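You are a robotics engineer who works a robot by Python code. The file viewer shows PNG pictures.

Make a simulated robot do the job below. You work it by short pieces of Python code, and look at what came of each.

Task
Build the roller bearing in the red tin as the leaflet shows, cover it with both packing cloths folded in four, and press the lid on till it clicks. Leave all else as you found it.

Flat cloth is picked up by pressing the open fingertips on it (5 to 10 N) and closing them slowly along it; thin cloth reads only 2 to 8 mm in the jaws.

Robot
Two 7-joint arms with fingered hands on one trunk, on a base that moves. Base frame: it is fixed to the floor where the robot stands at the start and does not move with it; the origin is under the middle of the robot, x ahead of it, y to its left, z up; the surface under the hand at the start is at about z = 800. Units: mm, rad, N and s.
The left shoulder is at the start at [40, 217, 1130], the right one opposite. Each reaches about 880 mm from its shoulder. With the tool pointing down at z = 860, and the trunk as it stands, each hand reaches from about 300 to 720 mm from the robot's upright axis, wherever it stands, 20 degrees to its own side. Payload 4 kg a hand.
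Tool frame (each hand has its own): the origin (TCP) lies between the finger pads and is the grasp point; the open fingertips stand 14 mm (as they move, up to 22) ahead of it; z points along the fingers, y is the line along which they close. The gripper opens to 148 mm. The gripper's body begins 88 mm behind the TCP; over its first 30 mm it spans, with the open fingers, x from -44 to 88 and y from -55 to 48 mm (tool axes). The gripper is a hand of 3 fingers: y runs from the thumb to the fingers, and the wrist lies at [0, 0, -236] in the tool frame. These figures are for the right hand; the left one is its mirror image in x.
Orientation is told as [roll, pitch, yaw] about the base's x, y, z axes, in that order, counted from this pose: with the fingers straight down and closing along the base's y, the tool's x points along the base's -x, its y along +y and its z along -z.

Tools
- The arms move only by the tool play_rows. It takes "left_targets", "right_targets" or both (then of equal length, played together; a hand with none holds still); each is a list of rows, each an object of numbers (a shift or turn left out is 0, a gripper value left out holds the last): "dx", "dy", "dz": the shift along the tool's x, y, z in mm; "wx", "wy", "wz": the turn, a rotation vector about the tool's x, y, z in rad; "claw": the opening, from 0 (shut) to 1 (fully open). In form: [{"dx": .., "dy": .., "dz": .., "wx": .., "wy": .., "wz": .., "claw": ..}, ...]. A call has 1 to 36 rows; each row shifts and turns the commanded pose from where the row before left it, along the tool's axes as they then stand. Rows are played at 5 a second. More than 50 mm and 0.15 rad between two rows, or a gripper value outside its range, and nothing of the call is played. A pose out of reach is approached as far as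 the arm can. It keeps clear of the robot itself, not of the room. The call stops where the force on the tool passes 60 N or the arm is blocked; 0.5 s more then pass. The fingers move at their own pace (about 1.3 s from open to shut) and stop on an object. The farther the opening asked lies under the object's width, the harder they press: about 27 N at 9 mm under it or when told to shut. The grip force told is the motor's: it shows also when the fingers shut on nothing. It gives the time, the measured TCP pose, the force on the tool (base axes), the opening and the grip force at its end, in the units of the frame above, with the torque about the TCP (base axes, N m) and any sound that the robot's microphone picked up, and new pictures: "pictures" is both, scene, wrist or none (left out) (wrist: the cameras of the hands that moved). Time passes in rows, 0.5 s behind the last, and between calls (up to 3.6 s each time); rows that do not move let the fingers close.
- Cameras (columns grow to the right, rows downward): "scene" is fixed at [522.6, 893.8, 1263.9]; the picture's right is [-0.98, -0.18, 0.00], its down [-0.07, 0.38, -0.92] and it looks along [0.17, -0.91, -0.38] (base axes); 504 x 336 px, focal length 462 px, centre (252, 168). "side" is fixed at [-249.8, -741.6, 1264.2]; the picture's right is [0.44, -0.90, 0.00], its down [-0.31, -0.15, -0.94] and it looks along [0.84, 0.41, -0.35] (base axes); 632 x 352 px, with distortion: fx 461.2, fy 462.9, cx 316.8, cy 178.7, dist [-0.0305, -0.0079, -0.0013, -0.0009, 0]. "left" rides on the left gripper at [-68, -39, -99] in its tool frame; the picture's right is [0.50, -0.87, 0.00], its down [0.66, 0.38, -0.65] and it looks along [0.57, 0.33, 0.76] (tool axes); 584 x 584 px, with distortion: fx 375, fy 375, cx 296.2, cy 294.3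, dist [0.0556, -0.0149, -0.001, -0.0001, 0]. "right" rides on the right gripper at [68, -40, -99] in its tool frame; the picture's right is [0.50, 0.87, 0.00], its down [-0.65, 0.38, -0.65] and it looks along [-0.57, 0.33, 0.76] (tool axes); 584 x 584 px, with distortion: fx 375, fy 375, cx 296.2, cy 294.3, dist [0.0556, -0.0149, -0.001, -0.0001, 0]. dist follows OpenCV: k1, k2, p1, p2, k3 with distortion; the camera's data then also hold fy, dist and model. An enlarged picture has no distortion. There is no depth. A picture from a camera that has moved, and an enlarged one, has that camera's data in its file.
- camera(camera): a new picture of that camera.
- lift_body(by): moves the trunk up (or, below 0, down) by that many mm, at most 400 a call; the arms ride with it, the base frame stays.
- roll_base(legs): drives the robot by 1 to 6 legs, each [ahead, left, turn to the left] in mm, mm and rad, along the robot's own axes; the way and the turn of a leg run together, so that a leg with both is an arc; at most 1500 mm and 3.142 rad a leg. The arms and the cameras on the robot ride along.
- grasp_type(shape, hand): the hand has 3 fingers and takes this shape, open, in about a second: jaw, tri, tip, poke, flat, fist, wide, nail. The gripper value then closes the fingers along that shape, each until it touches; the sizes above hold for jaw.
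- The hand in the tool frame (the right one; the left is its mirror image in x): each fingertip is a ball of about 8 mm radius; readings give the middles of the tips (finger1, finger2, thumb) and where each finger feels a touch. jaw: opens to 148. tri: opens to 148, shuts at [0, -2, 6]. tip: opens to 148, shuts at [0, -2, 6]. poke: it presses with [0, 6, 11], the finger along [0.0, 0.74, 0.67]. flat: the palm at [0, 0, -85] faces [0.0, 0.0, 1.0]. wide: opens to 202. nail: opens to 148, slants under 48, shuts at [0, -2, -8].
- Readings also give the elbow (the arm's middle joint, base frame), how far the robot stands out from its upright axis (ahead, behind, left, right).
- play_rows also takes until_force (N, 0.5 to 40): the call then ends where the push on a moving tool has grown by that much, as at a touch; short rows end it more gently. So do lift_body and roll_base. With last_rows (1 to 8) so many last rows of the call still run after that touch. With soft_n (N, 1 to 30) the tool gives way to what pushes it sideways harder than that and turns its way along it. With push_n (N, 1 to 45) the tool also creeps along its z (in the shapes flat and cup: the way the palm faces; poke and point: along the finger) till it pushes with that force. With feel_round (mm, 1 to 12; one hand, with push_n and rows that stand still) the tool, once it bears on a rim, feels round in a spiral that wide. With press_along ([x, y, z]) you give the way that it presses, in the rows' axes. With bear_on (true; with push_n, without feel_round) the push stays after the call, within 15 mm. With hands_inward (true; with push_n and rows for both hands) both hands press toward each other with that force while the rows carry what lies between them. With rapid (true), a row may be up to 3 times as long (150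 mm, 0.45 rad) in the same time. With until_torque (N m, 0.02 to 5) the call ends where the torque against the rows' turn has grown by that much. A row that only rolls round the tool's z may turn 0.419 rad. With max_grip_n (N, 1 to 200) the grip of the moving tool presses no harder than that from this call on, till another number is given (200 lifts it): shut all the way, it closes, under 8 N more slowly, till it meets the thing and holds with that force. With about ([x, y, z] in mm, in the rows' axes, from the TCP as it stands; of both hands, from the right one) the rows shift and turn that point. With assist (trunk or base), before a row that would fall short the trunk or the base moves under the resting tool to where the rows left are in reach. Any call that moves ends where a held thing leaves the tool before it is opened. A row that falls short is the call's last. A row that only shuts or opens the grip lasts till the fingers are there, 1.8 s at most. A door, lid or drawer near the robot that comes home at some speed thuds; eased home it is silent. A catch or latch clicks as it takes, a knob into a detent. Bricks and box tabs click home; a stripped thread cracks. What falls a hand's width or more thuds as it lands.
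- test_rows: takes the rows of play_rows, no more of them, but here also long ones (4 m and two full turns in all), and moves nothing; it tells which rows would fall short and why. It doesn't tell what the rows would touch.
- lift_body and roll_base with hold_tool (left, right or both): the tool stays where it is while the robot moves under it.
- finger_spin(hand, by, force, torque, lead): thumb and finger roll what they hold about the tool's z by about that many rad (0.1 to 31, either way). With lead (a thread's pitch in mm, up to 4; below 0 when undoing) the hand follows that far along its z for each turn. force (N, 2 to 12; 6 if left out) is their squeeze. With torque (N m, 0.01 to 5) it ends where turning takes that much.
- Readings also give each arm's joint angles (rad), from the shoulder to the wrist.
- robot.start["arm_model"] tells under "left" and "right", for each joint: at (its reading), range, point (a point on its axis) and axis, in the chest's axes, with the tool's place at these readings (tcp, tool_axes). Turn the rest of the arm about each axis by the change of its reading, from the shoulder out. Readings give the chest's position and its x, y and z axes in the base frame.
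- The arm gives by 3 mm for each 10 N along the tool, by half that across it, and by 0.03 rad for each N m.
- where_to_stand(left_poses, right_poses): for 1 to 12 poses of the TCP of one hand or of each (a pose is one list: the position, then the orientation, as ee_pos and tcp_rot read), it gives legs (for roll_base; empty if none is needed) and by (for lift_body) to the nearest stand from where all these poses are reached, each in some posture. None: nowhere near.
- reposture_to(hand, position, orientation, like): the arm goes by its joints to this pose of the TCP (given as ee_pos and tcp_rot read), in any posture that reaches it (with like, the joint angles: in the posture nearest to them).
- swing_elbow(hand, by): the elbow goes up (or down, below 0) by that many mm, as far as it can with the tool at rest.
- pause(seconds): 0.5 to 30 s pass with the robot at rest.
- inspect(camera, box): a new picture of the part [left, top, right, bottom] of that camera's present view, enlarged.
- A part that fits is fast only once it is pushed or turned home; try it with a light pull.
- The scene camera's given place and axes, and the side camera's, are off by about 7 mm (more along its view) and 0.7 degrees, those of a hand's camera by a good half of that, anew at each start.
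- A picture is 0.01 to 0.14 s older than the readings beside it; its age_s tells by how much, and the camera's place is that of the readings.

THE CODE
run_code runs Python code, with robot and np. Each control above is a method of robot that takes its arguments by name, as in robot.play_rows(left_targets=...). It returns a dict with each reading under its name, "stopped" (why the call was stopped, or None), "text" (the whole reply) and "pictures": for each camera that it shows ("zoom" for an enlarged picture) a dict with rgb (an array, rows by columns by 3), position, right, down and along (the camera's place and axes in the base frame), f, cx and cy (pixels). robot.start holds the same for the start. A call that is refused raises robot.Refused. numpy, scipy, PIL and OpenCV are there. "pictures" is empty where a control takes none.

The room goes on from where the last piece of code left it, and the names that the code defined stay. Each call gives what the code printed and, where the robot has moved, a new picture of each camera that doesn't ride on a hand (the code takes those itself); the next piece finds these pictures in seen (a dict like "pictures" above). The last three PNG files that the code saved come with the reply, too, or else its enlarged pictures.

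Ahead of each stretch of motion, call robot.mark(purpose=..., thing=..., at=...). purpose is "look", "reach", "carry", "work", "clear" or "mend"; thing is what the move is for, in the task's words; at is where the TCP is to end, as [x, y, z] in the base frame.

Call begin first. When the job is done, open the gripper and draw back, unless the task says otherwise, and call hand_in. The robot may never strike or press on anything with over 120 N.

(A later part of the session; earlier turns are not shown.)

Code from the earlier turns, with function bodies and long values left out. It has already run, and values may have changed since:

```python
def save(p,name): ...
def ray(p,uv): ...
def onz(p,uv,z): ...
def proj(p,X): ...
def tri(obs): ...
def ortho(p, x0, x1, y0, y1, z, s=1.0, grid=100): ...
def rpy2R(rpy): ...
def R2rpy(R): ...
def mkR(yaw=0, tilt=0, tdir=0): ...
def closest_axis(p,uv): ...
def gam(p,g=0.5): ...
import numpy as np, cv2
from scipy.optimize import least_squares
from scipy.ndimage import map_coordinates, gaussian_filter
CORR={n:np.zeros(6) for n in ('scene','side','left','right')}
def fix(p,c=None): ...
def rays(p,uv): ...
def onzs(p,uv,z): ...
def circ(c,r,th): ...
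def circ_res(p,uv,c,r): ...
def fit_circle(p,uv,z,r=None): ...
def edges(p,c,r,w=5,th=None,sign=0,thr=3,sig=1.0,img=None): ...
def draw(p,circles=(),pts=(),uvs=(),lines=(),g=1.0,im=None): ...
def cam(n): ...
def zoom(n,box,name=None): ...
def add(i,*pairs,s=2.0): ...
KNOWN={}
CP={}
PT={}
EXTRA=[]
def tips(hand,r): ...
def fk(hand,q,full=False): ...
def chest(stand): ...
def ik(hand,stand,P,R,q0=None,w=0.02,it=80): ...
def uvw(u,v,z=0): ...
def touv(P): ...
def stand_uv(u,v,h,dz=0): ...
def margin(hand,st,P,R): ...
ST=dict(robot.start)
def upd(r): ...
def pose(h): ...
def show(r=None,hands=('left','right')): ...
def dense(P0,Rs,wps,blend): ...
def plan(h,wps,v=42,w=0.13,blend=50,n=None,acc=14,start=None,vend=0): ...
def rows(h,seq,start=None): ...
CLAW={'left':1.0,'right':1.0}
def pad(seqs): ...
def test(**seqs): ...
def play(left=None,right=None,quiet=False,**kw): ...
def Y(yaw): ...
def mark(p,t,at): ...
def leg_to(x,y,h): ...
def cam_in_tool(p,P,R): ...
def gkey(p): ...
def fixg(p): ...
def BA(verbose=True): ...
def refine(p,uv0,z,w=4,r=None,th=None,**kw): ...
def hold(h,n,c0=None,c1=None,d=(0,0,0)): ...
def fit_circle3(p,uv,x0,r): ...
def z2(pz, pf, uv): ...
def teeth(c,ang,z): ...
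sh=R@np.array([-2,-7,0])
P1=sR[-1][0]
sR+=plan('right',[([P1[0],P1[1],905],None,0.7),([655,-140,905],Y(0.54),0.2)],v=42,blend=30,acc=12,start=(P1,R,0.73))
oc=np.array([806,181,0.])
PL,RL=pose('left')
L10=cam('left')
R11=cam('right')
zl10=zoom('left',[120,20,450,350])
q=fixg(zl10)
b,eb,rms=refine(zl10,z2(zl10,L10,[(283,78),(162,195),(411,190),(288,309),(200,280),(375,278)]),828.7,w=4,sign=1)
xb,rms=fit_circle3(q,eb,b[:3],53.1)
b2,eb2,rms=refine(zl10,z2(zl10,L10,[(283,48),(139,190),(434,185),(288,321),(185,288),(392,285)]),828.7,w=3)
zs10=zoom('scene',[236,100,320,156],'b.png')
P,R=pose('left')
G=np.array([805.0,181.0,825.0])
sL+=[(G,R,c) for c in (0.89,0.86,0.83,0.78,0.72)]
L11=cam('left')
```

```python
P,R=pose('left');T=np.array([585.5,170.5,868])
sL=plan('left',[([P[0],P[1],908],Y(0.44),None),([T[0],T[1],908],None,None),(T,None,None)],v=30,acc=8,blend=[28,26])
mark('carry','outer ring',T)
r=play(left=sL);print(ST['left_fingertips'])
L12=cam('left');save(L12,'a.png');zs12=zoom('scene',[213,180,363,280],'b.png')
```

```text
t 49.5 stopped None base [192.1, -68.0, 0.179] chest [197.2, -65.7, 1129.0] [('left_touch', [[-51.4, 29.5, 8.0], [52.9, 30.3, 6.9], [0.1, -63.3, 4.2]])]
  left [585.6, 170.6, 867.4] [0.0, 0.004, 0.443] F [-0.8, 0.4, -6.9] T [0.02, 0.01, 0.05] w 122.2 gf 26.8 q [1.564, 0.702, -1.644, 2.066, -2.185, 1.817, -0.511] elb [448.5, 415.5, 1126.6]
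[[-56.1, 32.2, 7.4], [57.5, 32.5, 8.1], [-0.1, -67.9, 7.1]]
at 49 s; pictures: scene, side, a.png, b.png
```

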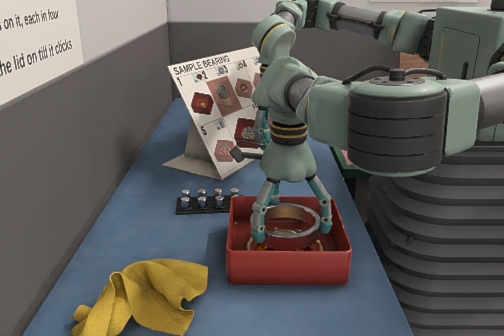

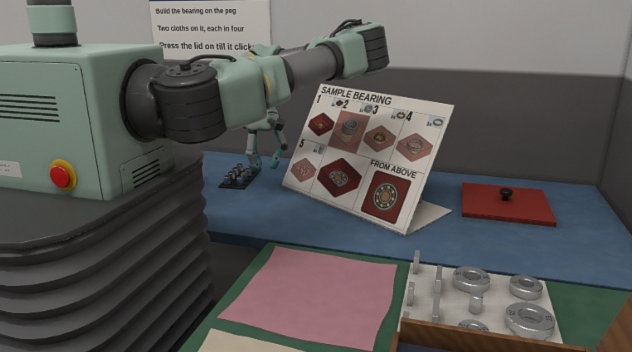

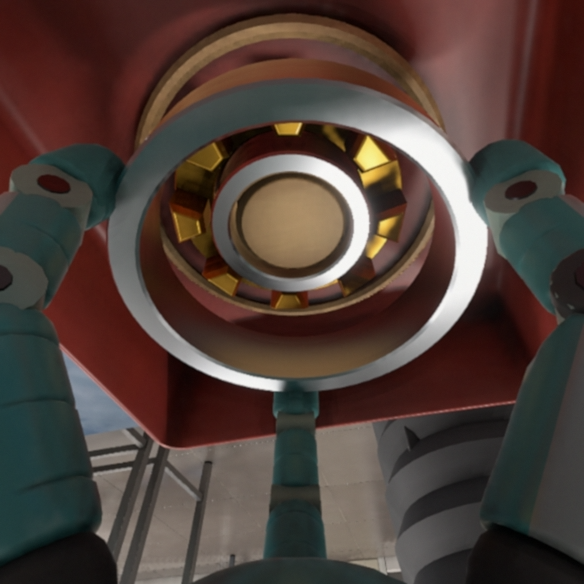

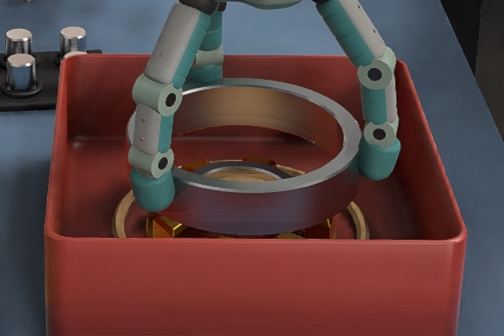

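```python
zl12=zoom('left',[95,5,505,415]);q=fixg(zl12);P,R=pose('left')
b2,eb2,rms=refine(zl12,z2(zl12,L12,[(298,79),(108,240),(488,238),(298,391),(170,355),(425,350)]),P[2]+4,w=4);print('outer edge',b2,rms,len(eb2))
b,eb,rms=refine(zl12,z2(zl12,L12,[(297,121),(136,245),(456,240),(298,381),(190,347),(405,343)]),P[2]+4,w=3,sign=1);print('inner edge',b,rms,len(eb))
def fit_tilt(q,uv,x0,r):
    o,d=rays(q,uv)
    def f(x):
        n=np.array([x[3],x[4],1]);n/=np.linalg.norm(n);t=((x[:3]-o)@n)/(d@n);X=o+d*t[:,None];return np.linalg.norm(X-x[:3],axis=1)-r
    s=least_squares(f,np.r_[x0,0,0],loss='soft_l1',f_scale=0.2);return s.x,np.sqrt(np.mean(s.fun**2))
print(fit_circle3(q,eb2,b2[:3],61.4),fit_tilt(q,eb2,b2[:3],61.4));print(fit_circle3(q,eb,b[:3],53.1))
zl13=zoom('left',[200,135,385,320]);q2=fixg(zl13)
d,ed,rms=refine(zl13,z2(zl13,L12,[(292,178),(241,223),(343,223),(292,268),(256,254),(328,254)]),832,w=4,sign=-1)
xd,rms=fit_circle3(q2,ed,d[:3],21.3);print('peg',d,xd,rms,len(ed))
c,ec,rms=refine(zl13,z2(zl13,L12,[(292,153),(213,220),(370,220),(292,291),(236,272),(348,272)]),836,w=4,sign=-1)
print('inner ring',c,rms,len(ec))
save(draw(q,circles=[(b[:3],b[3]),(b2[:3],b2[3]),(xd,21.3),(c[:3],c[3])],uvs=np.r_[eb,eb2]),'a.png')
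q3=fixg(zs12)
s,es,rms=refine(zs12,[(250,86),(345,130),(245,181),(190,166),(320,168),(310,98)],P[2]+4,w=3);print('scene',s,rms,len(es));save(draw(q3,circles=[(s[:3],s[3]),([583.1,170,814],68)],uvs=es),'b.png')
```

```text
outer edge [583.708 168.068 871.4    62.542] 0.6192434497793059 35
inner edge [584.281 168.436 871.4    52.878] 0.32122102219826953 34
(array([585.22 , 167.95 , 873.232]), np.float64(0.6192434475136576)) (array([585.226, 167.745, 872.719,   0.013,  -0.005]), np.float64(0.06372962585477508))
(array([583.936, 168.464, 870.979]), np.float64(0.3212210237564208))
peg [583.412 169.742 832.     21.541] [584.344 169.652 833.566] 0.21200653284592277 70
inner ring [583.351 170.441 836.     32.424] 0.3266577430806799 60
scene [581.189 169.975 871.4    51.457] 0.5120454113876881 37
at 49 s; pictures: a.png, b.png
```

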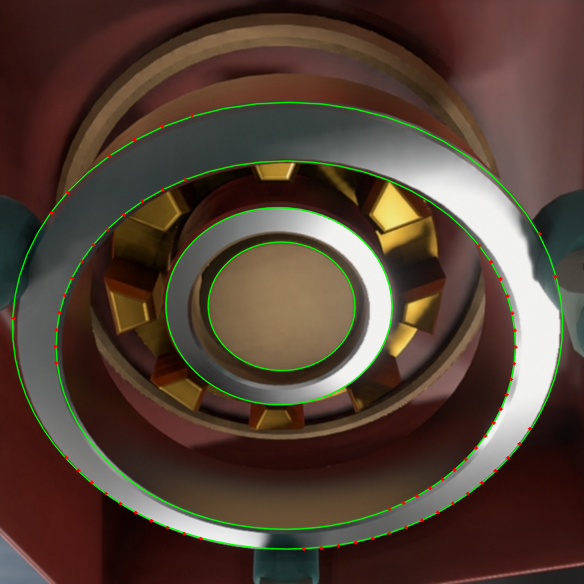

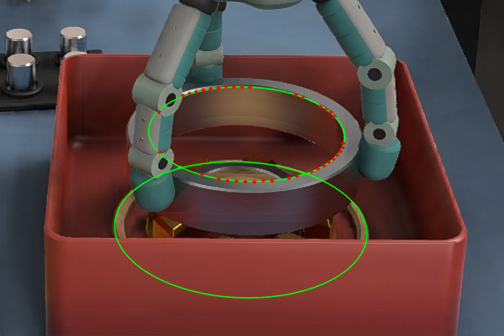

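```python
P,R=pose('left');d=np.array([0.5,1.6,0])
dz=[3,7,12,17,21,25,28,31,33,35,37,39,41]
sL=[(P+d*min(1,(k+1)/2)-[0,0,z],R,None) for k,z in enumerate(dz)]
mark('carry','outer ring',P+d-[0,0,36])
r=play(left=sL,until_force=8);print(ST['left_fingertips'])
L13=cam('left');save(L13,'a.png');zs13=zoom('scene',[223,195,349,279],'b.png')
```

```text
t 52.7 stopped stopped in row 13 (left hand): the force on the tool changed by as much as was asked; the commanded pose now lies on the row's line, as far along as the tool got base [192.0, -68.0, 0.179] chest [196.9, -65.7, 1129.0] [('left_touch', [[-53.3, 29.3, 8.4], [53.2, 29.8, 8.2], [-0.2, -63.0, 3.6]])]
  left [584.3, 171.7, 833.3] [-0.002, 0.002, 0.443] F [-1.3, 1.0, -4.3] T [0.01, -0.07, 0.01] w 122.2 gf 27.0 q [1.496, 0.7, -1.674, 2.051, -2.241, 1.759, -0.49] elb [446.7, 417.5, 1103.0]
[[-56.9, 31.4, 8.0], [57.5, 32.5, 8.1], [-0.1, -67.9, 7.1]]
at 53 s; pictures: scene, side, a.png, b.png
```

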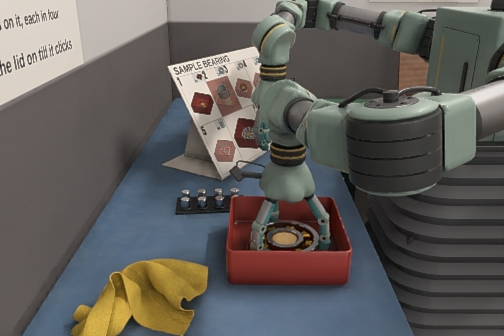

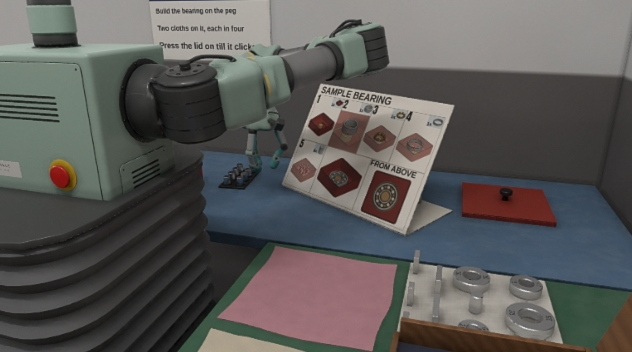

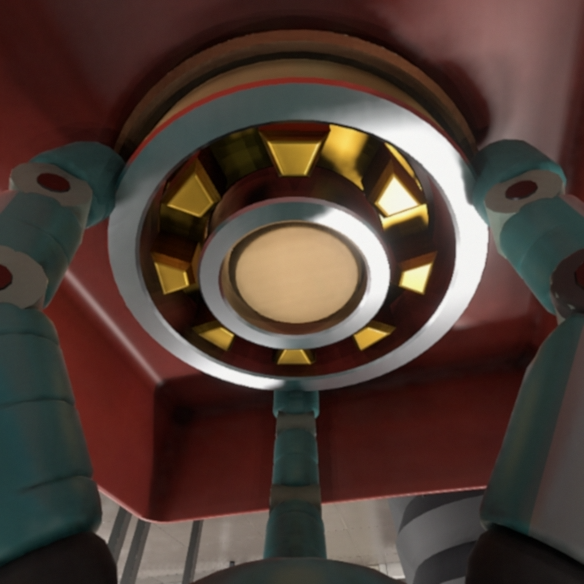

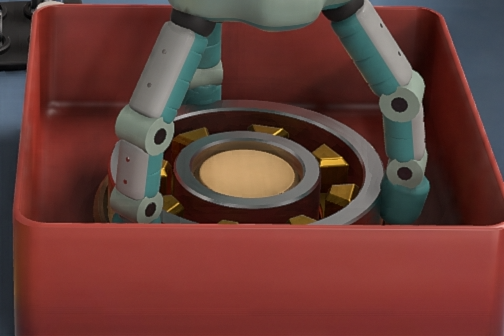

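```python
P,R=pose('left');mark('clear','outer ring',P+[0,0,60])
sL=[(P,R,0.84),(P,R,0.9),(P+[0,0,2],R,0.9)]
sL+=plan('left',[(P+[0,0,62],None,None)],v=30,acc=12,start=(P+[0,0,2],R,0.9))
r=play(left=sL)
L14=cam('left');zl14=zoom('left',[165,30,425,290],'a.png');zs14=zoom('scene',[243,205,333,265],'b.png')
```

```text
t 55.2 stopped None base [192.0, -68.0, 0.179] chest [197.0, -66.8, 1128.5] []
  left [584.4, 170.9, 895.4] [-0.002, 0.002, 0.443] F [-0.6, 0.0, -0.3] T [0.01, 0.0, -0.02] w 132.8 gf 0.1 q [1.62, 0.705, -1.627, 2.07, -2.14, 1.852, -0.532] elb [447.6, 414.3, 1143.5]
at 55 s; pictures: scene, side, a.png, b.png
```

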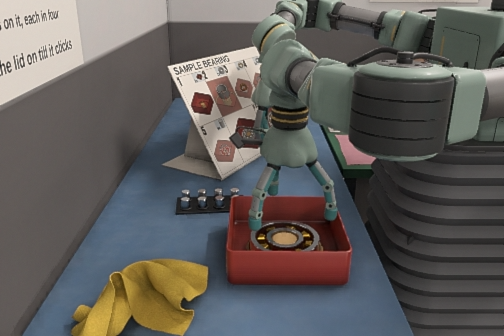

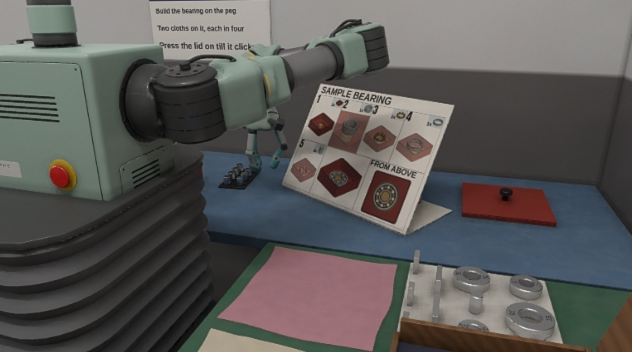

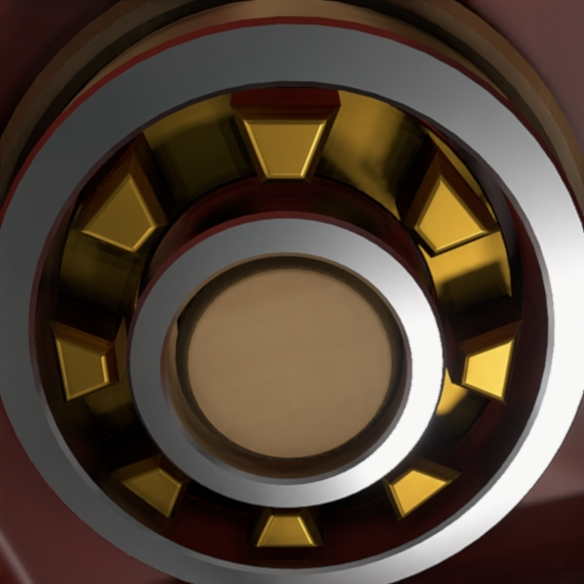

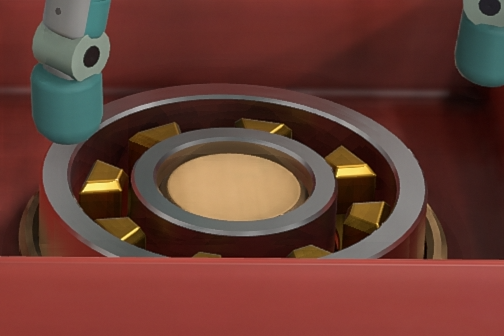

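```python
q=fixg(zl14)
ci,e,rms=refine(zl14,[(288,218),(131,360),(442,360),(288,507),(180,466),(396,466)],836,w=3);print('inner outer-edge',ci,rms,len(e));e_a=e
co,e,rms=refine(zl14,[(290,82),(29,330),(553,330),(290,572),(110,500),(470,500)],836,w=3);print('outer inner-edge',co,rms,len(e));e_b=e
cp,e,rms=refine(zl14,[(288,267),(188,362),(390,362),(288,458)],832.5,w=3,sign=-1);print('peg',cp,rms,len(e))
tt=onzs(q,[(285,148),(449,220),(489,368),(420,490),(288,532),(153,492),(83,367),(120,215)],829.5);c=tt.mean(0);d=tt-c
print(c,np.hypot(d[:,0],d[:,1]).round(1),(np.degrees(np.arctan2(d[:,1],d[:,0]))%45).round(1))
q3=fixg(zs14)
a,e1,rms=refine(zs14,[(233,127),(132,180),(335,180),(233,231)],836,w=3);print('scene inner',a,rms,len(e1))
b,e2,rms=refine(zs14,[(233,84),(43,180),(426,185),(380,240),(90,235),(330,100)],836,w=3);print('scene outer',b,rms,len(e2))
save(draw(q,circles=[(ci[:3],ci[3]),(co[:3],co[3])],uvs=np.r_[e_a,e_b]),'a.png');save(draw(q3,circles=[(a[:3],a[3]),(b[:3],b[3])],uvs=np.r_[e1,e2]),'b.png')
```

```text
inner outer-edge [583.45  170.949 836.     32.393] 0.27107769196446657 72
outer inner-edge [584.117 169.787 836.     53.632] 0.36520260284306544 63
peg [583.808 170.243 832.5    21.441] 0.15742219239762803 72
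[582.63  171.043 829.5  ] [43.4 44.  43.6 44.6 43.8 45.1 43.6 44.7] [40.  39.6 40.5 40.7 40.4 39.9 39.4 39.9]
scene inner [583.141 172.16  836.     32.682] 0.4529674961811902 52
scene outer [584.065 169.644 836.     60.579] 0.24790687016838578 34
at 55 s; pictures: a.png, b.png
```

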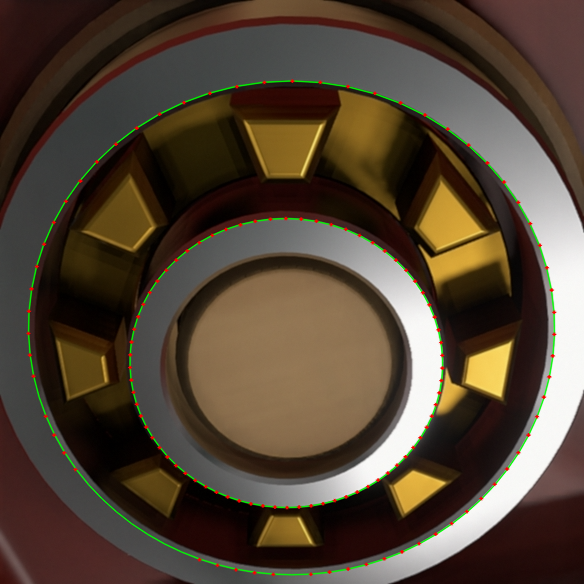

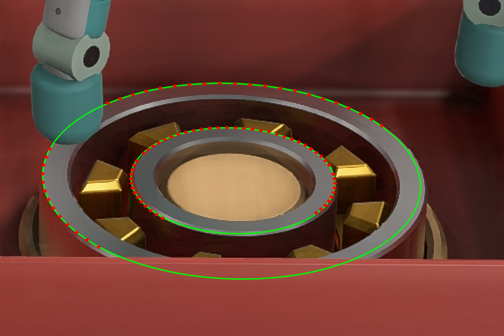

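```python
RO=[PT[k] for k in ['r0','r7','r1','r4','r2','r5','r3','r6']];print(np.round(RO,1))
RY=Y(0.54)
P,R=pose('left')
sL=plan('left',[([P[0],P[1]+60,935],None,0.7),([590,450,965],Y(0.3),0.3)],v=40,acc=12,blend=60)
sR=plan('right',[([RO[0][0]+1,RO[0][1]-8,880],RY,0.21),([RO[0][0]+1,RO[0][1],856],RY,0.21)],v=30,acc=9,blend=20,n=len(sL))
mark('reach','roller 1',[RO[0][0],RO[0][1],856])
r=play(left=sL,right=sR);print(ST['right_fingertips'])
R12=cam('right');save(R12,'a.png')
```

```text
[[716.7 -20.1 830.7]
 [706.   16.4 830.9]
 [751.1 -10.2 831. ]
 [740.5  26.4 830.8]
 [785.5  -0.2 831.2]
 [775.1  36.4 830.9]
 [820.    9.8 831.3]
 [809.6  46.6 830.9]]
t 58.3 stopped None base [192.1, -68.0, 0.179] chest [196.9, -63.9, 1129.7] []
  left [591.8, 450.0, 966.1] [0.004, 0.0, 0.298] F [-0.5, -0.5, -0.3] T [-0.01, 0.01, 0.03] w 43.9 gf 0.1 q [1.916, 1.119, -1.827, 1.593, -2.08, 1.983, -1.644] elb [312.2, 492.5, 1183.5]
  right [716.1, -20.3, 856.2] [-0.004, 0.0, 0.541] F [-1.2, 0.0, 0.6] T [-0.02, -0.03, -0.01] w 29.6 gf 0.0 q [1.653, 0.286, -1.815, 1.524, -1.97, 1.618, 1.941] elb [635.0, -284.6, 1155.2]
[[20.2, 11.8, 5.7], [-20.2, 11.4, 5.8], [-0.3, -22.6, 6.2]]
at 58 s; pictures: scene, side, a.png
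```

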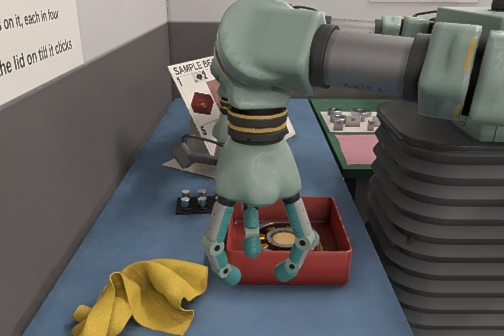

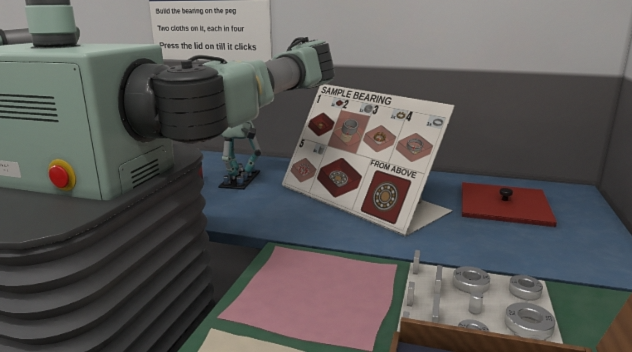

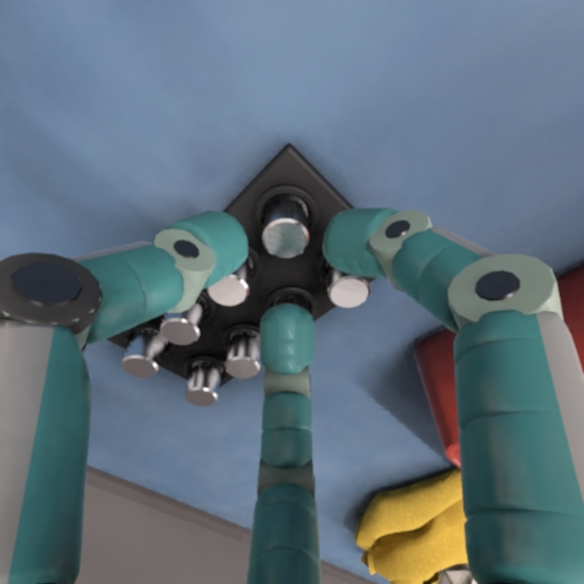

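```python
zr15=zoom('right',[115,180,375,440]);q=fixg(zr15);P,R=pose('right')
zr16=zoom('right',[236,185,336,285]);q2=fixg(zr16)
a,e,rms=refine(zr16,z2(zr16,R12,[(286,222),(264,240),(308,240),(286,258)]),830.7,w=5);print(a,rms,len(e),fit_circle3(q2,e,a[:3],8.08),R.T@(a[:3]-P))
save(draw(q2,circles=[(a[:3],a[3])],uvs=e),'a.png');save(draw(q,circles=[(x,8.1) for x in RO]),'b.png')
```

```text
[717.346 -19.915 830.7     8.264] 0.5418960510821 26 (array([716.428, -21.398, 833.456]), np.float64(0.5418960517836385)) [-1.266 -0.21  25.501]
at 58 s; pictures: a.png, b.png
```

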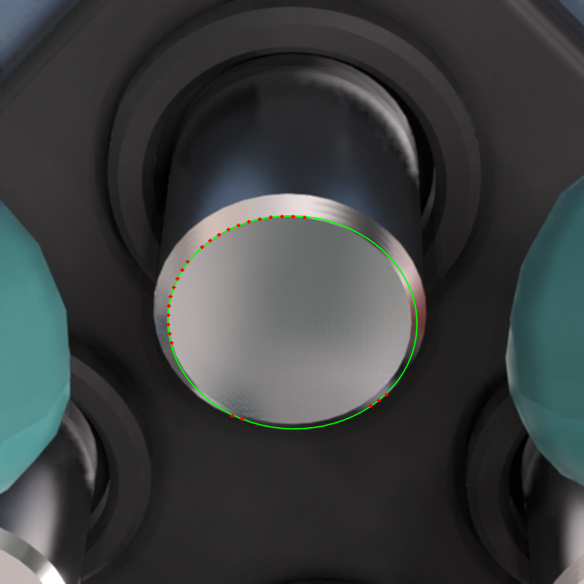

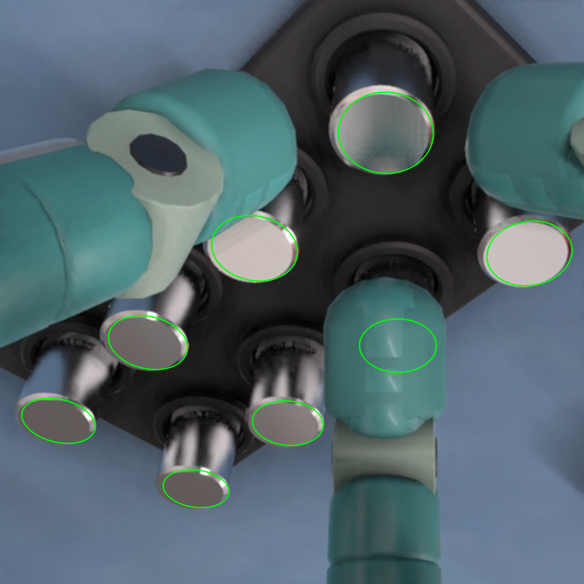

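```python
BC=np.array([583.8,170.3]);PK=[287.5,332.5,242.5,17.5,197.5,62.5,152.5,107.5]
def pocket(a,z): return np.array([BC[0]+42.7*np.cos(np.radians(a)),BC[1]+42.7*np.sin(np.radians(a)),z])
P,R=pose('right');G=P+np.array([1.1,0.4,-23.5])
sR=plan('right',[(G+[0,0,10],RY,0.21),(G,RY,0.19)],v=14,acc=7,blend=5)
sR+=[(G,RY,c) for c in (0.15,0.11,0.06,0.02)]+[(G,RY,None)]
mark('reach','roller 1',G)
r=play(right=sR,max_grip_n=8);print(ST['right_fingertips'])
R13=cam('right');save(R13,'a.png')
```

```text
t 61.0 stopped None base [192.0, -68.0, 0.179] chest [196.7, -63.9, 1129.8] [('right_touch', [[7.3, 3.9, 5.3], [-8.4, 4.5, 5.2], [0.3, -8.7, 6.1]])]
  right [719.9, -19.8, 832.4] [0.004, -0.002, 0.543] F [-0.9, 0.1, 1.5] T [-0.01, -0.01, -0.01] w 21.7 gf 8.2 q [1.607, 0.288, -1.822, 1.506, -1.99, 1.58, 1.946] elb [636.7, -283.7, 1137.6]
[[12.0, 5.8, 4.6], [-12.8, 7.5, 4.2], [-0.4, -15.2, 4.1]]
at 61 s; pictures: scene, side, a.png
```

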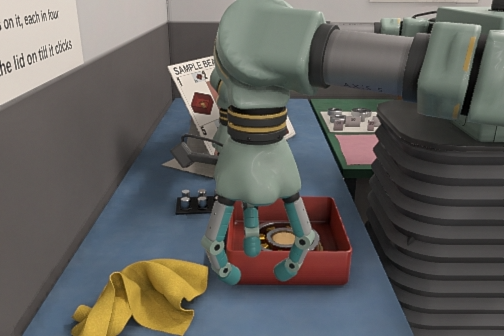

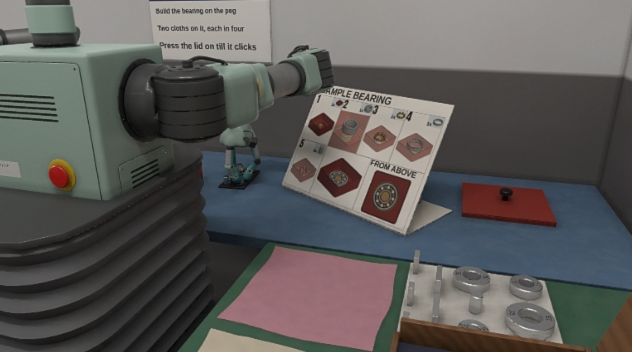

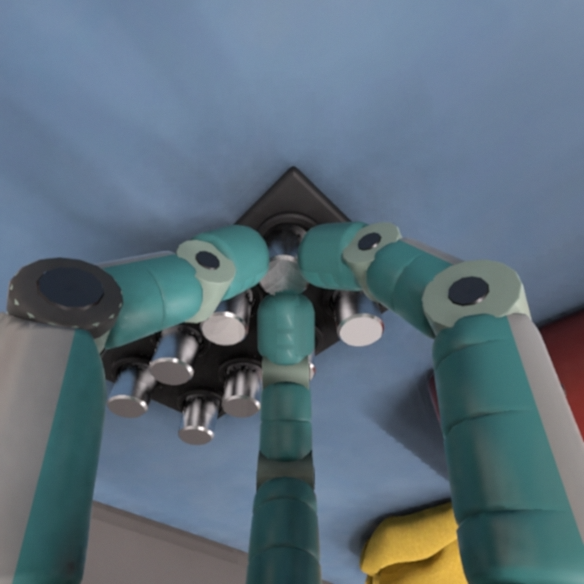

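```python
zr17=zoom('right',[236,200,336,300]);q=fixg(zr17);P,R=pose('right')
print(cam_in_tool(zr17,P,R)[0])
save(draw(q,g=0.8),'a.png');zoom('side',[205,150,275,190],'b.png')
```

```text
[ 69.484 -39.779 -98.699]
at 61 s; pictures: a.png, b.png
```

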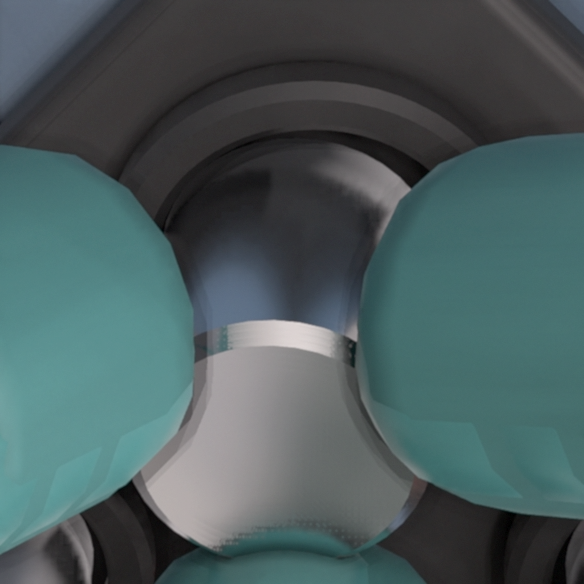

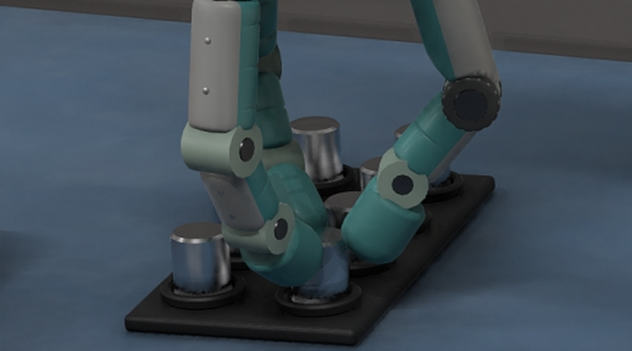

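```python
def carry_roller(k,off=np.zeros(3),zh=867):
    P,R=pose('right');T=pocket(PK[k],zh)+off
    s=plan('right',[([P[0],P[1],903],RY,None),([T[0],T[1],903],None,None),(T,None,None)],v=36,acc=11,blend=[42,24])
    mark('carry','roller %d'%(k+1),T);return s
r=play(right=carry_roller(0));print(ST['right_fingertips'])
R14=cam('right');save(R14,'a.png');zr18=zoom('right',[216,180,356,320],'b.png');zoom('scene',[243,195,333,255],'c.png')
```

```text
t 62.2 stopped stopped in row 4 (right hand): the held thing left the tool; the commanded pose is now the measured one base [192.0, -68.0, 0.179] chest [197.4, -64.0, 1129.7] []
  right [719.7, -19.7, 854.2] [0.004, 0.0, 0.543] F [-0.2, 0.2, 0.2] T [0.01, 0.0, -0.02] w 7.7 gf 5.6 q [1.646, 0.29, -1.81, 1.517, -1.969, 1.614, 1.934] elb [635.6, -283.7, 1149.9]
[[9.1, 4.6, 5.6], [-11.3, 5.8, 6.2], [0.7, -11.1, 6.0]]
at 62 s; pictures: scene, side, a.png, b.png, c.png
```

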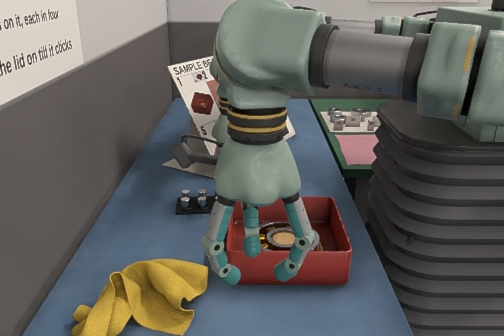

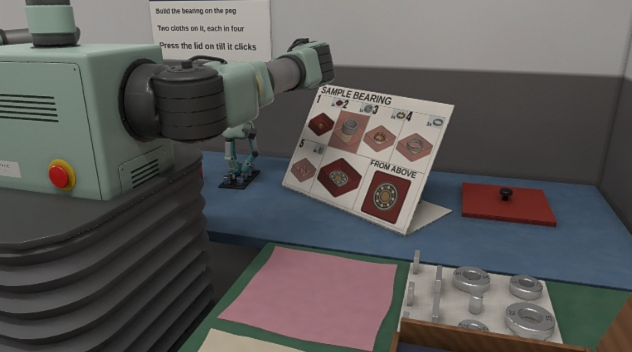

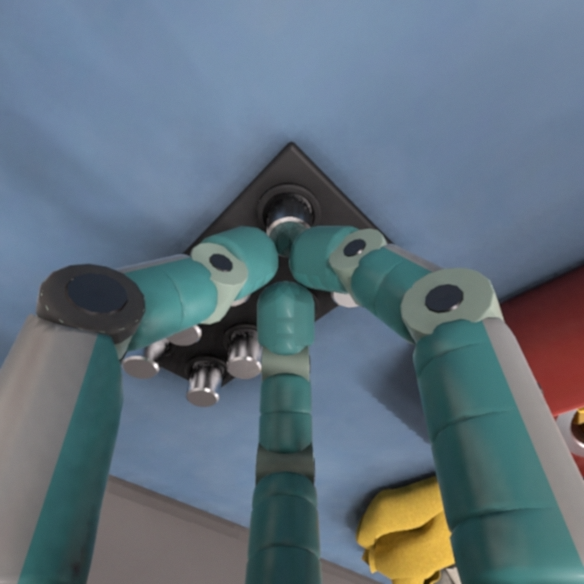

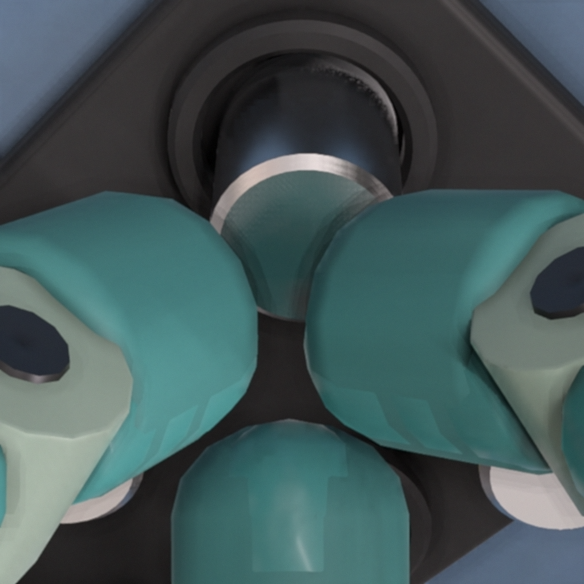

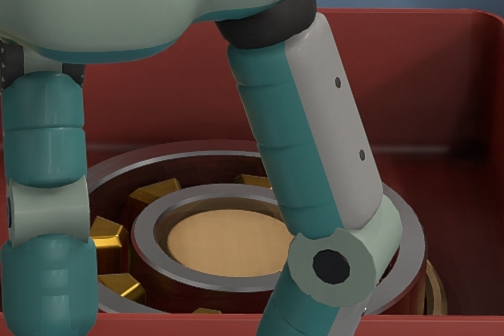

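```python
EXTRA.append(lambda C,P,Q:[(C['right'][2]-3.6)/0.5,(C['left'][2]-0.5)/0.7])
KNOWN['gc']=(np.array([480,-261,799.]),np.array([100,100,4.]))
add('r0',(zr16,(289,320)),s=3);
for i,uv in (('r7',(526,255)),('r3',(58,421)),('r6',(195,489)),('r5',(287,424)),('r2',(146,344))): add(i,(zr15,uv),s=2)
add('rack2',(R12,(289,144)),s=2)
o=BA();print(CP);RO=[PT[k] for k in ['r0','r7','r1','r4','r2','r5','r3','r6']];print(np.round(RO,1));print({k:PT[k].round(1) for k in ('gc','pk1','pk2','cr1','lfBL','lfTR','knob','lidFL','lidFLb','lidBL','tFR','tBR','tBL','tFL','rack2')})
P,R=pose('right');q=fixg(zr18)
x,rms=fit_circle(q,np.array([(305,153),(250,170),(215,208),(360,165),(392,193)]),RO[0][2]-1,9.0);print(x,rms,R.T@(np.r_[x,RO[0][2]]-P))
```

```text
scene [12.455 -0.3    0.72   1.359  2.722  3.934]
side [-3.159  8.258 -5.945  3.661 -3.57   1.193]
left [ 1.376 -1.972 -0.038  1.304  0.637  2.127]
right [ 5.015 -3.734  3.581  5.825  3.156  3.795]
rms 0.34764396033566597
{'in_i': array([615.699, -20.96 , 824.393,  25.937]), 'peg': array([582.311, 169.975, 827.185,  21.184]), 'out_i': array([804.115, 180.907, 824.322,  53.07 ])}
[[716.6 -20.2 826.1]
 [705.9  16.5 826.3]
 [751.  -10.2 826.4]
 [740.3  26.5 826.2]
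 [785.4  -0.1 826.6]
 [774.9  36.5 826.3]
 [819.9   9.9 826.6]
 [809.5  46.7 826.2]]
{'gc': array([ 475.7, -260.6,  795.7]), 'pk1': array([ 465.3, -286.5,  799. ]), 'pk2': array([ 220.8, -323.9,  796.4]), 'cr1': array([ 198.8, -328.6,  793.5]), 'lfBL': array([ 772. , -121.3,  802.2]), 'lfTR': array([ 763.6, -569.3, 1066.5]), 'knob': array([ 900.6, -692.2,  838.3]), 'lidFL': array([ 786.5, -606.8,  808.9]), 'lidFLb': array([ 785.5, -607.7,  798.2]), 'lidBL': array([ 990.3, -570.9,  809.3]), 'tFR': array([503.9,  59.7, 863.7]), 'tBR': array([695.2,  94. , 864.3]), 'tBL': array([661.5, 281.1, 863.2]), 'tFL': array([471.5, 247.3, 863.2]), 'rack2': array([701.2, -44. , 802.8])}
[715.049 -20.315] 0.6212138846871563 [ 4.3    1.764 28.129]
at 62 s; pictures: none, as the robot has not moved
```

```python
lib4=r'''
CMD={h:pose(h) for h in ('left','right')}
def cmd(h): return CMD[h][0].copy(),CMD[h][1].copy()
_plan,_rows=plan,rows
def plan(h,wps,start=None,**k): return _plan(h,wps,start=start if start is not None else cmd(h),**k)
def rows(h,seq,start=None): return _rows(h,seq,start=start if start is not None else cmd(h))
def play(left=None,right=None,quiet=False,**kw):
    seqs=pad({h:s for h,s in (('left',left),('right',right)) if s})
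    rw={h:rows(h,s) for h,s in seqs.items()};n=len(next(iter(rw.values())))
    for i in range(0,n,36):
        r=upd(robot.play_rows(**{h+'_targets':x[i:i+36] for h,x in rw.items()},**kw))
        done=36
        if r['stopped']:
            import re
            m=re.search(r'row (\d+)',r['stopped']);done=int(m.group(1)) if m else 36
        for h,x in rw.items():
            for row in x[i:i+done]:
                if 'claw' in row: CLAW[h]=row['claw']
        if r['stopped']: break
    for h,s in seqs.items():
        CMD[h]=pose(h) if (r['stopped'] or kw.get('push_n') or kw.get('soft_n')) else (np.array(s[-1][0],float),s[-1][1].copy())
    if not quiet:
        show(r,tuple(seqs))
        for h in seqs: print('   meas-cmd',h,(pose(h)[0]-CMD[h][0]).round(1))
    return r
_a=np.radians(40.75)
def toolcam(p):
    sx=1 if p['cam']=='right' else -1
    e=np.array([sx*np.sqrt(3)/2,-0.5,0]);z=np.array([0,0,1.])
    q=dict(p);q['position']=79*e-99.3*z;q['along']=-e*np.sin(_a)+z*np.cos(_a);q['down']=-e*np.cos(_a)-z*np.sin(_a);q['right']=np.cross(q['down'],q['along'])
    return fix(q)
'''
exec(lib4)
print({k:toolcam(zr18)[k] for k in ('position','right','down','along')})
for pz,uv,z in ((zr16,[(288,193),(200,225),(156,295),(370,218),(424,300)],856.2),(zr18,[(305,153),(250,170),(215,208),(360,165),(392,193)],854.2),(zr17,[(273,320),(215,329),(335,330),(133,480),(426,485)],832.4)):
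    print(fit_circle(toolcam(pz),np.array(uv,float),z-826.2+1,9.0),fit_circle3(toolcam(pz),np.array(uv,float),[0,0,z-826],9.0))
```

```text
{'position': array([ 71.349, -35.403, -94.15 ]), 'right': array([ 0.499,  0.866, -0.005]), 'down': array([-0.661,  0.377, -0.648]), 'along': array([-0.56 ,  0.327,  0.761])}
(array([1.701, 0.736]), np.float64(1.0396989924760596)) (array([ 1.44 ,  0.866, 31.559]), np.float64(0.9800833338653407))
(array([4.082, 1.349]), np.float64(0.6043464522080795)) (array([ 4.789,  0.973, 27.488]), np.float64(0.49372259342132546))
(array([1.487, 0.568]), np.float64(0.8672690599844765)) (array([1.773, 0.436, 6.76 ]), np.float64(0.7024608842498404))
at 62 s; pictures: none, as the robot has not moved
```

```python
EXTRA[-2]=lambda C,P,Q:[(C['right'][0]+0.14*C['right'][4]-4.0)/0.3,(C['left'][0]+0.14*C['left'][4]-1.0)/0.4]
o=BA();RO=[PT[k].copy() for k in ['r0','r7','r1','r4','r2','r5','r3','r6']];print(np.round(RO,1),CP)
uv=np.array([(305,153),(250,170),(215,208),(360,165),(392,193)],float)
print(fit_circle3(toolcam(zr17),np.array([(273,320),(215,329),(335,330),(133,480),(426,485)],float),[0,0,6],9.0))
x,_=fit_circle(toolcam(zr18),uv,854.2-RO[0][2]+1,9.0);print(x)
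```

```text
scene [11.208 -0.06  -0.312  1.609  2.809  3.878]
side [-2.643  7.982 -6.297  3.57  -3.136  0.845]
left [ 0.801 -2.965 -0.386  1.569  1.117  2.473]
right [ 3.546 -3.459  3.671  5.832  3.51   3.726]
rms 0.3446987308808004
[[717.9 -20.6 825.8]
 [707.2  16.2 826. ]
 [752.3 -10.5 826.1]
 [741.7  26.2 825.9]
 [786.8  -0.4 826.3]
 [776.3  36.3 826. ]
 [821.4   9.6 826.3]
 [810.9  46.5 825.9]] {'in_i': array([616.869, -21.306, 824.051,  25.978]), 'peg': array([583.425, 169.978, 826.843,  21.187]), 'out_i': array([805.539, 180.952, 823.997,  53.159])}
(array([ 0.829, -0.663,  6.65 ]), np.float64(0.7089526570753295))
[2.894 0.388]
at 62 s; pictures: none, as the robot has not moved
```

```python
P,R=cmd('right');G=P+R@np.array([1.9,0.9,0])-[0,0,28.2];print(G)
CLAW['right']=0.02
sR=[(P,R,0.12),(P+(G-P)*[1,1,0.1],R,0.2),(P+(G-P)*[1,1,0.35],R,0.2),(P+(G-P)*[1,1,0.7],R,None),(P+(G-P)*[1,1,0.92],R,None),(G,R,0.19)]
sR+=[(G,R,c) for c in (0.15,0.11,0.06,0.02)]+[(G,R,None)]
mark('mend','roller 1',G)
r=play(right=sR,max_grip_n=8);print(ST['right_fingertips'])
zr17=zoom('right',[236,200,336,300],'a.png');zoom('side',[205,150,275,190],'b.png')
```

```text
[717.608 -19.911 826.004]
t 66.0 stopped None base [192.1, -68.0, 0.179] chest [197.0, -63.9, 1129.7] [('right_touch', [[7.1, 4.1, 3.7], [-8.4, 4.6, 3.9], [-0.7, -10.0, 5.6]])]
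  right [715.4, -19.4, 828.0] [0.004, -0.002, 0.543] F [0.4, -0.1, -0.7] T [0.02, 0.01, 0.02] w 20.1 gf 6.7 q [1.595, 0.286, -1.822, 1.513, -2.0, 1.574, 1.96] elb [635.8, -282.4, 1132.8]
   meas-cmd right [-2.2  0.5  2. ]
[[11.8, 6.1, 3.9], [-12.5, 8.0, 4.0], [0.2, -15.4, 4.5]]
at 66 s; pictures: scene, side, a.png, b.png
```

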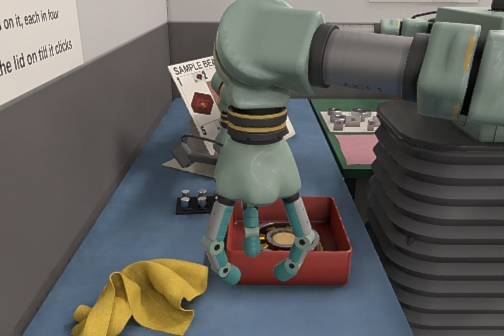

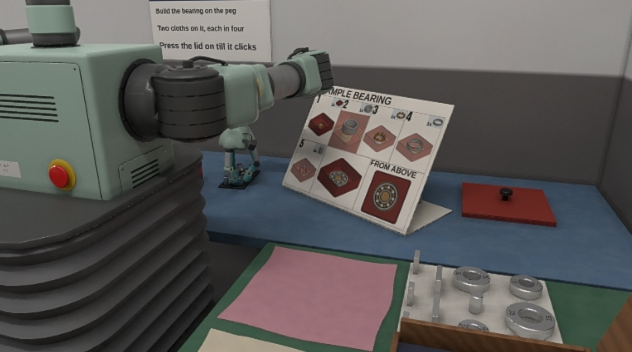

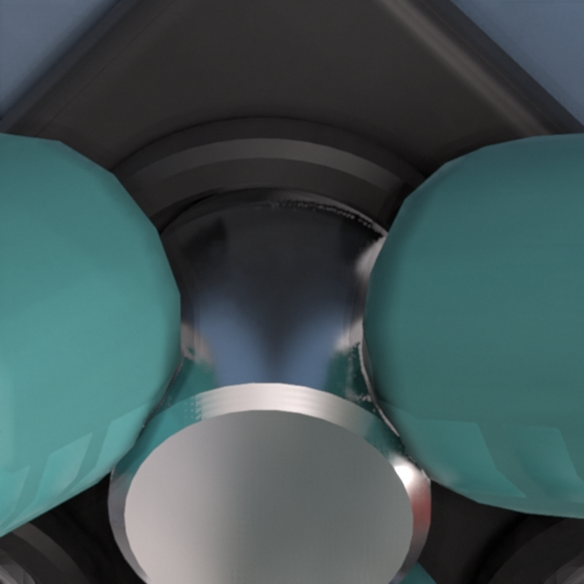

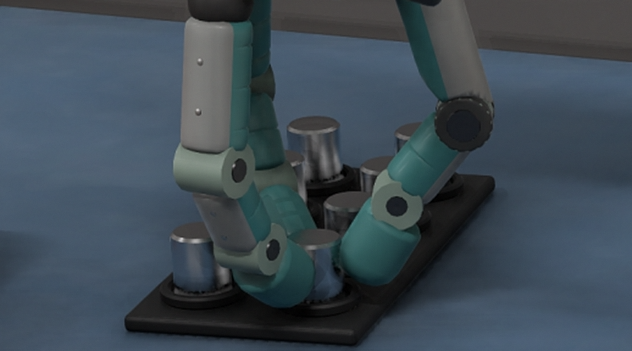

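```python
tq=toolcam(zr17)
a,e,rms=refine(dict(tq,cam='scene_none') if False else zr17,[(268,410),(125,515),(412,515),(170,440),(370,440)],826,w=4);print(a,len(e),rms,fit_circle3(tq,e,[0,0,0],8.05))
def carry_roller(k,off=np.zeros(3),zh=862):
    P,R=cmd('right');T=pocket(PK[k],zh)+off
    s=plan('right',[([P[0],P[1],899],RY,None),([T[0],T[1],899],None,None),(T,None,None)],v=36,acc=10,blend=[42,24])
    mark('carry','roller %d'%(k+1),T);return s
r=play(right=carry_roller(0));print(ST['right_fingertips'])
R14=cam('right');save(R14,'a.png');zr18=zoom('right',[216,180,356,320],'b.png');zoom('scene',[243,195,333,255],'c.png')
```

```text
[718.321 -19.548 826.      8.181] 40 0.43894055130672816 (array([ 0.586, -1.124, -0.36 ]), np.float64(0.41069463327193423))
t 68.9 stopped None base [192.1, -68.0, 0.179] chest [195.5, -63.1, 1129.4] [('right_touch', [[6.8, 4.4, 4.3], [-8.0, 3.7, 5.3], [-1.5, -10.5, 5.3]])]
  right [595.6, 129.6, 862.2] [0.004, -0.002, 0.543] F [-1.1, -0.1, -0.6] T [-0.03, 0.05, -0.01] w 19.4 gf 8.4 q [1.632, -0.087, -1.744, 1.511, -2.007, 1.667, 2.29] elb [614.0, -148.5, 1147.7]
   meas-cmd right [-1.   0.   0.2]
[[11.8, 6.1, 3.9], [-12.5, 7.0, 4.9], [0.3, -14.3, 4.7]]
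at 69 s; pictures: scene, side, a.png, b.png, c.png
```

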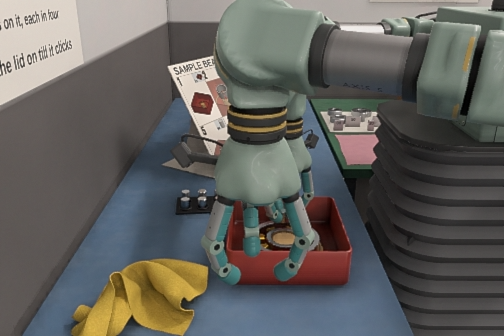

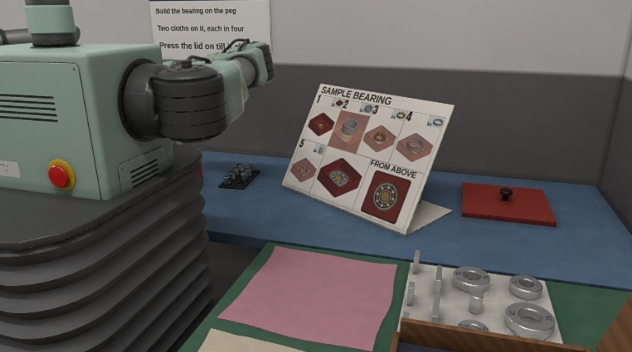

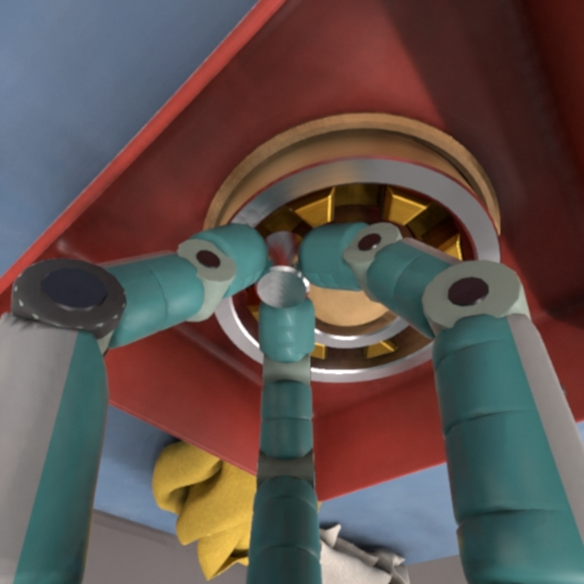

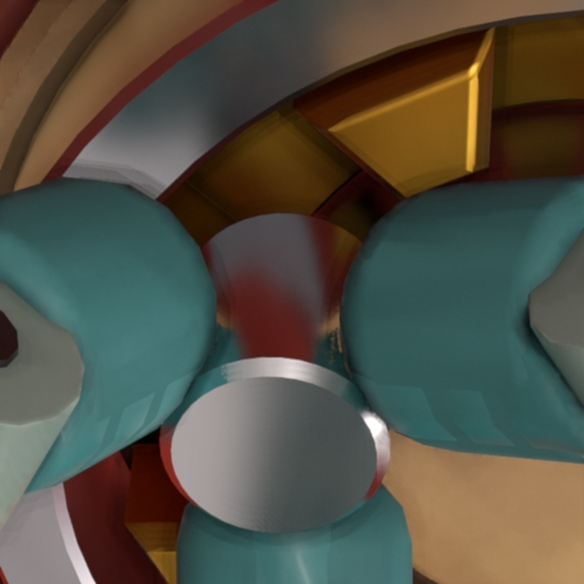

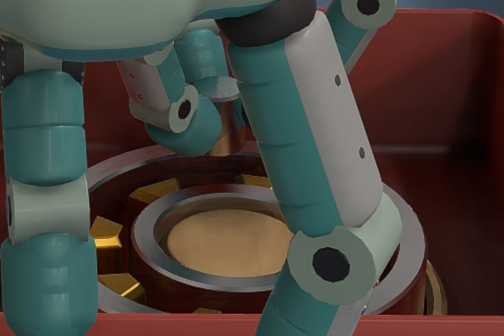

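```python
lib5=r'''
def tz(p): 
    q=toolcam(p);q['cam']='_';return q
CORR['_']=np.zeros(6) if False else None
CORR.pop('_')
def refine_t(q,c0,r,w=(6,3,2),th=None,free_z=True,mask=None,**kw):
    c=np.array(c0,float)
    for ww in w:
        e=edges(q,c,r,w=ww,th=th,**kw)
        if mask is not None: e=e[~mask[np.round(e[:,1]).astype(int),np.round(e[:,0]).astype(int)]]
        for _ in range(2):
            if free_z: c,rms=fit_circle3(q,e,c,r)
            else: x,rms=fit_circle(q,e,c[2],r);c=np.r_[x,c[2]]
            k=np.abs(circ_res(q,e,c,r))<max(1.0,ww/3)
            if k.sum()>8: e=e[k]
    return c,e,rms
def fmask(p,grow=7):
    g=gaussian_filter(p['rgb'].astype(float),(1.5,1.5,0));m=(g[...,1]>g[...,0]*1.04+1)&(g[...,1]>g[...,2]*0.97)
    m=cv2.morphologyEx(m.astype(np.uint8),cv2.MORPH_CLOSE,np.ones((25,25),np.uint8))
    return cv2.dilate(m,np.ones((grow*2+1,grow*2+1),np.uint8))>0
'''
exec(lib5)
q=toolcam(zr16);c,e,rms=refine_t(q,[0.5,0,30],8.05,w=(12,5,3));print('rack roller top',c,rms,len(e))
uvb=np.array([(300,54),(240,65),(195,100),(360,72),(400,115)],float)
print('H',[(h,np.round(circ_res(q,uvb,c+[0,0,h],9.0),1)) for h in (21,22,23,24)])
q=toolcam(zr18);top,e,rms=refine_t(q,[0.3,-1.1,0],8.05,w=(10,4,3));print('top',top,rms,len(e))
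print('foot',fit_circle(q,np.array([(282,213),(240,221),(210,240),(325,221),(358,239)],float),top[2]+22,9.0))
zz=zoom('right',[200,100,520,420]);qz=toolcam(zz);P,R=pose('right');c0=R.T@(np.r_[BC,831.7]-P);print(c0)
m=fmask(zz);co,eo,rms=refine_t(qz,c0,53.3,w=(7,3,2),th=np.linspace(0,2*np.pi,180),mask=m,sign=1);print('outer',co,rms,len(eo))
co2,eo2,rms=refine_t(qz,co,61.6,w=(4,3,2),th=np.linspace(0,2*np.pi,180),mask=m);print('outer2',co2,rms,len(eo2))
def teeth_t(c,R,a0,z,inset=0):
    out=[]
    for k in range(8):
        t=a0+k*np.pi/4;n=R.T@np.array([np.cos(t),np.sin(t),0]);m=R.T@np.array([-np.sin(t),np.cos(t),0]);n[2]=m[2]=0;b=np.array([c[0],c[1],z])
        ro,ri,wo,wi=(49.3,35.5,9.85,4.2) if not inset else (47.3,37.5,6.9,2.8)
        out.append(np.array([b+ro*n+wo*m,b+ro*n-wo*m,b+ri*n-wi*m,b+ri*n+wi*m,b+ro*n+wo*m]))
    return out
save(draw(qz,circles=[(co,53.3),(co2,61.6),(top,8.05)],uvs=np.r_[eo,eo2],lines=teeth_t(co,R,np.radians(40),co[2]+7,1)),'a.png')
```

```text
rack roller top [ 0.72  -0.396 29.883] 0.21147638449613038 67
H [(21, array([ 1.5,  0.8, -0.4,  1.4, -1.6])), (22, array([-4.7, -4.8, -3.8, -4. , -4.5])), (23, array([-10.9, -10.2,  -6.8,  -9.2,  -7. ])), (24, array([-17.1, -15.5,  -9.4, -14.2,  -9.1]))]
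top [-0.162 -0.824  0.748] 0.6090902711399666 30
foot (array([ 0.052, -0.338]), np.float64(0.42655348742299676))
[-10.866  40.821  30.685]
outer [-11.765  39.851  32.451] 0.4158002779430325 66
outer2 [-11.897  39.196  31.403] 0.5500620475946421 92
at 69 s; pictures: a.png
```

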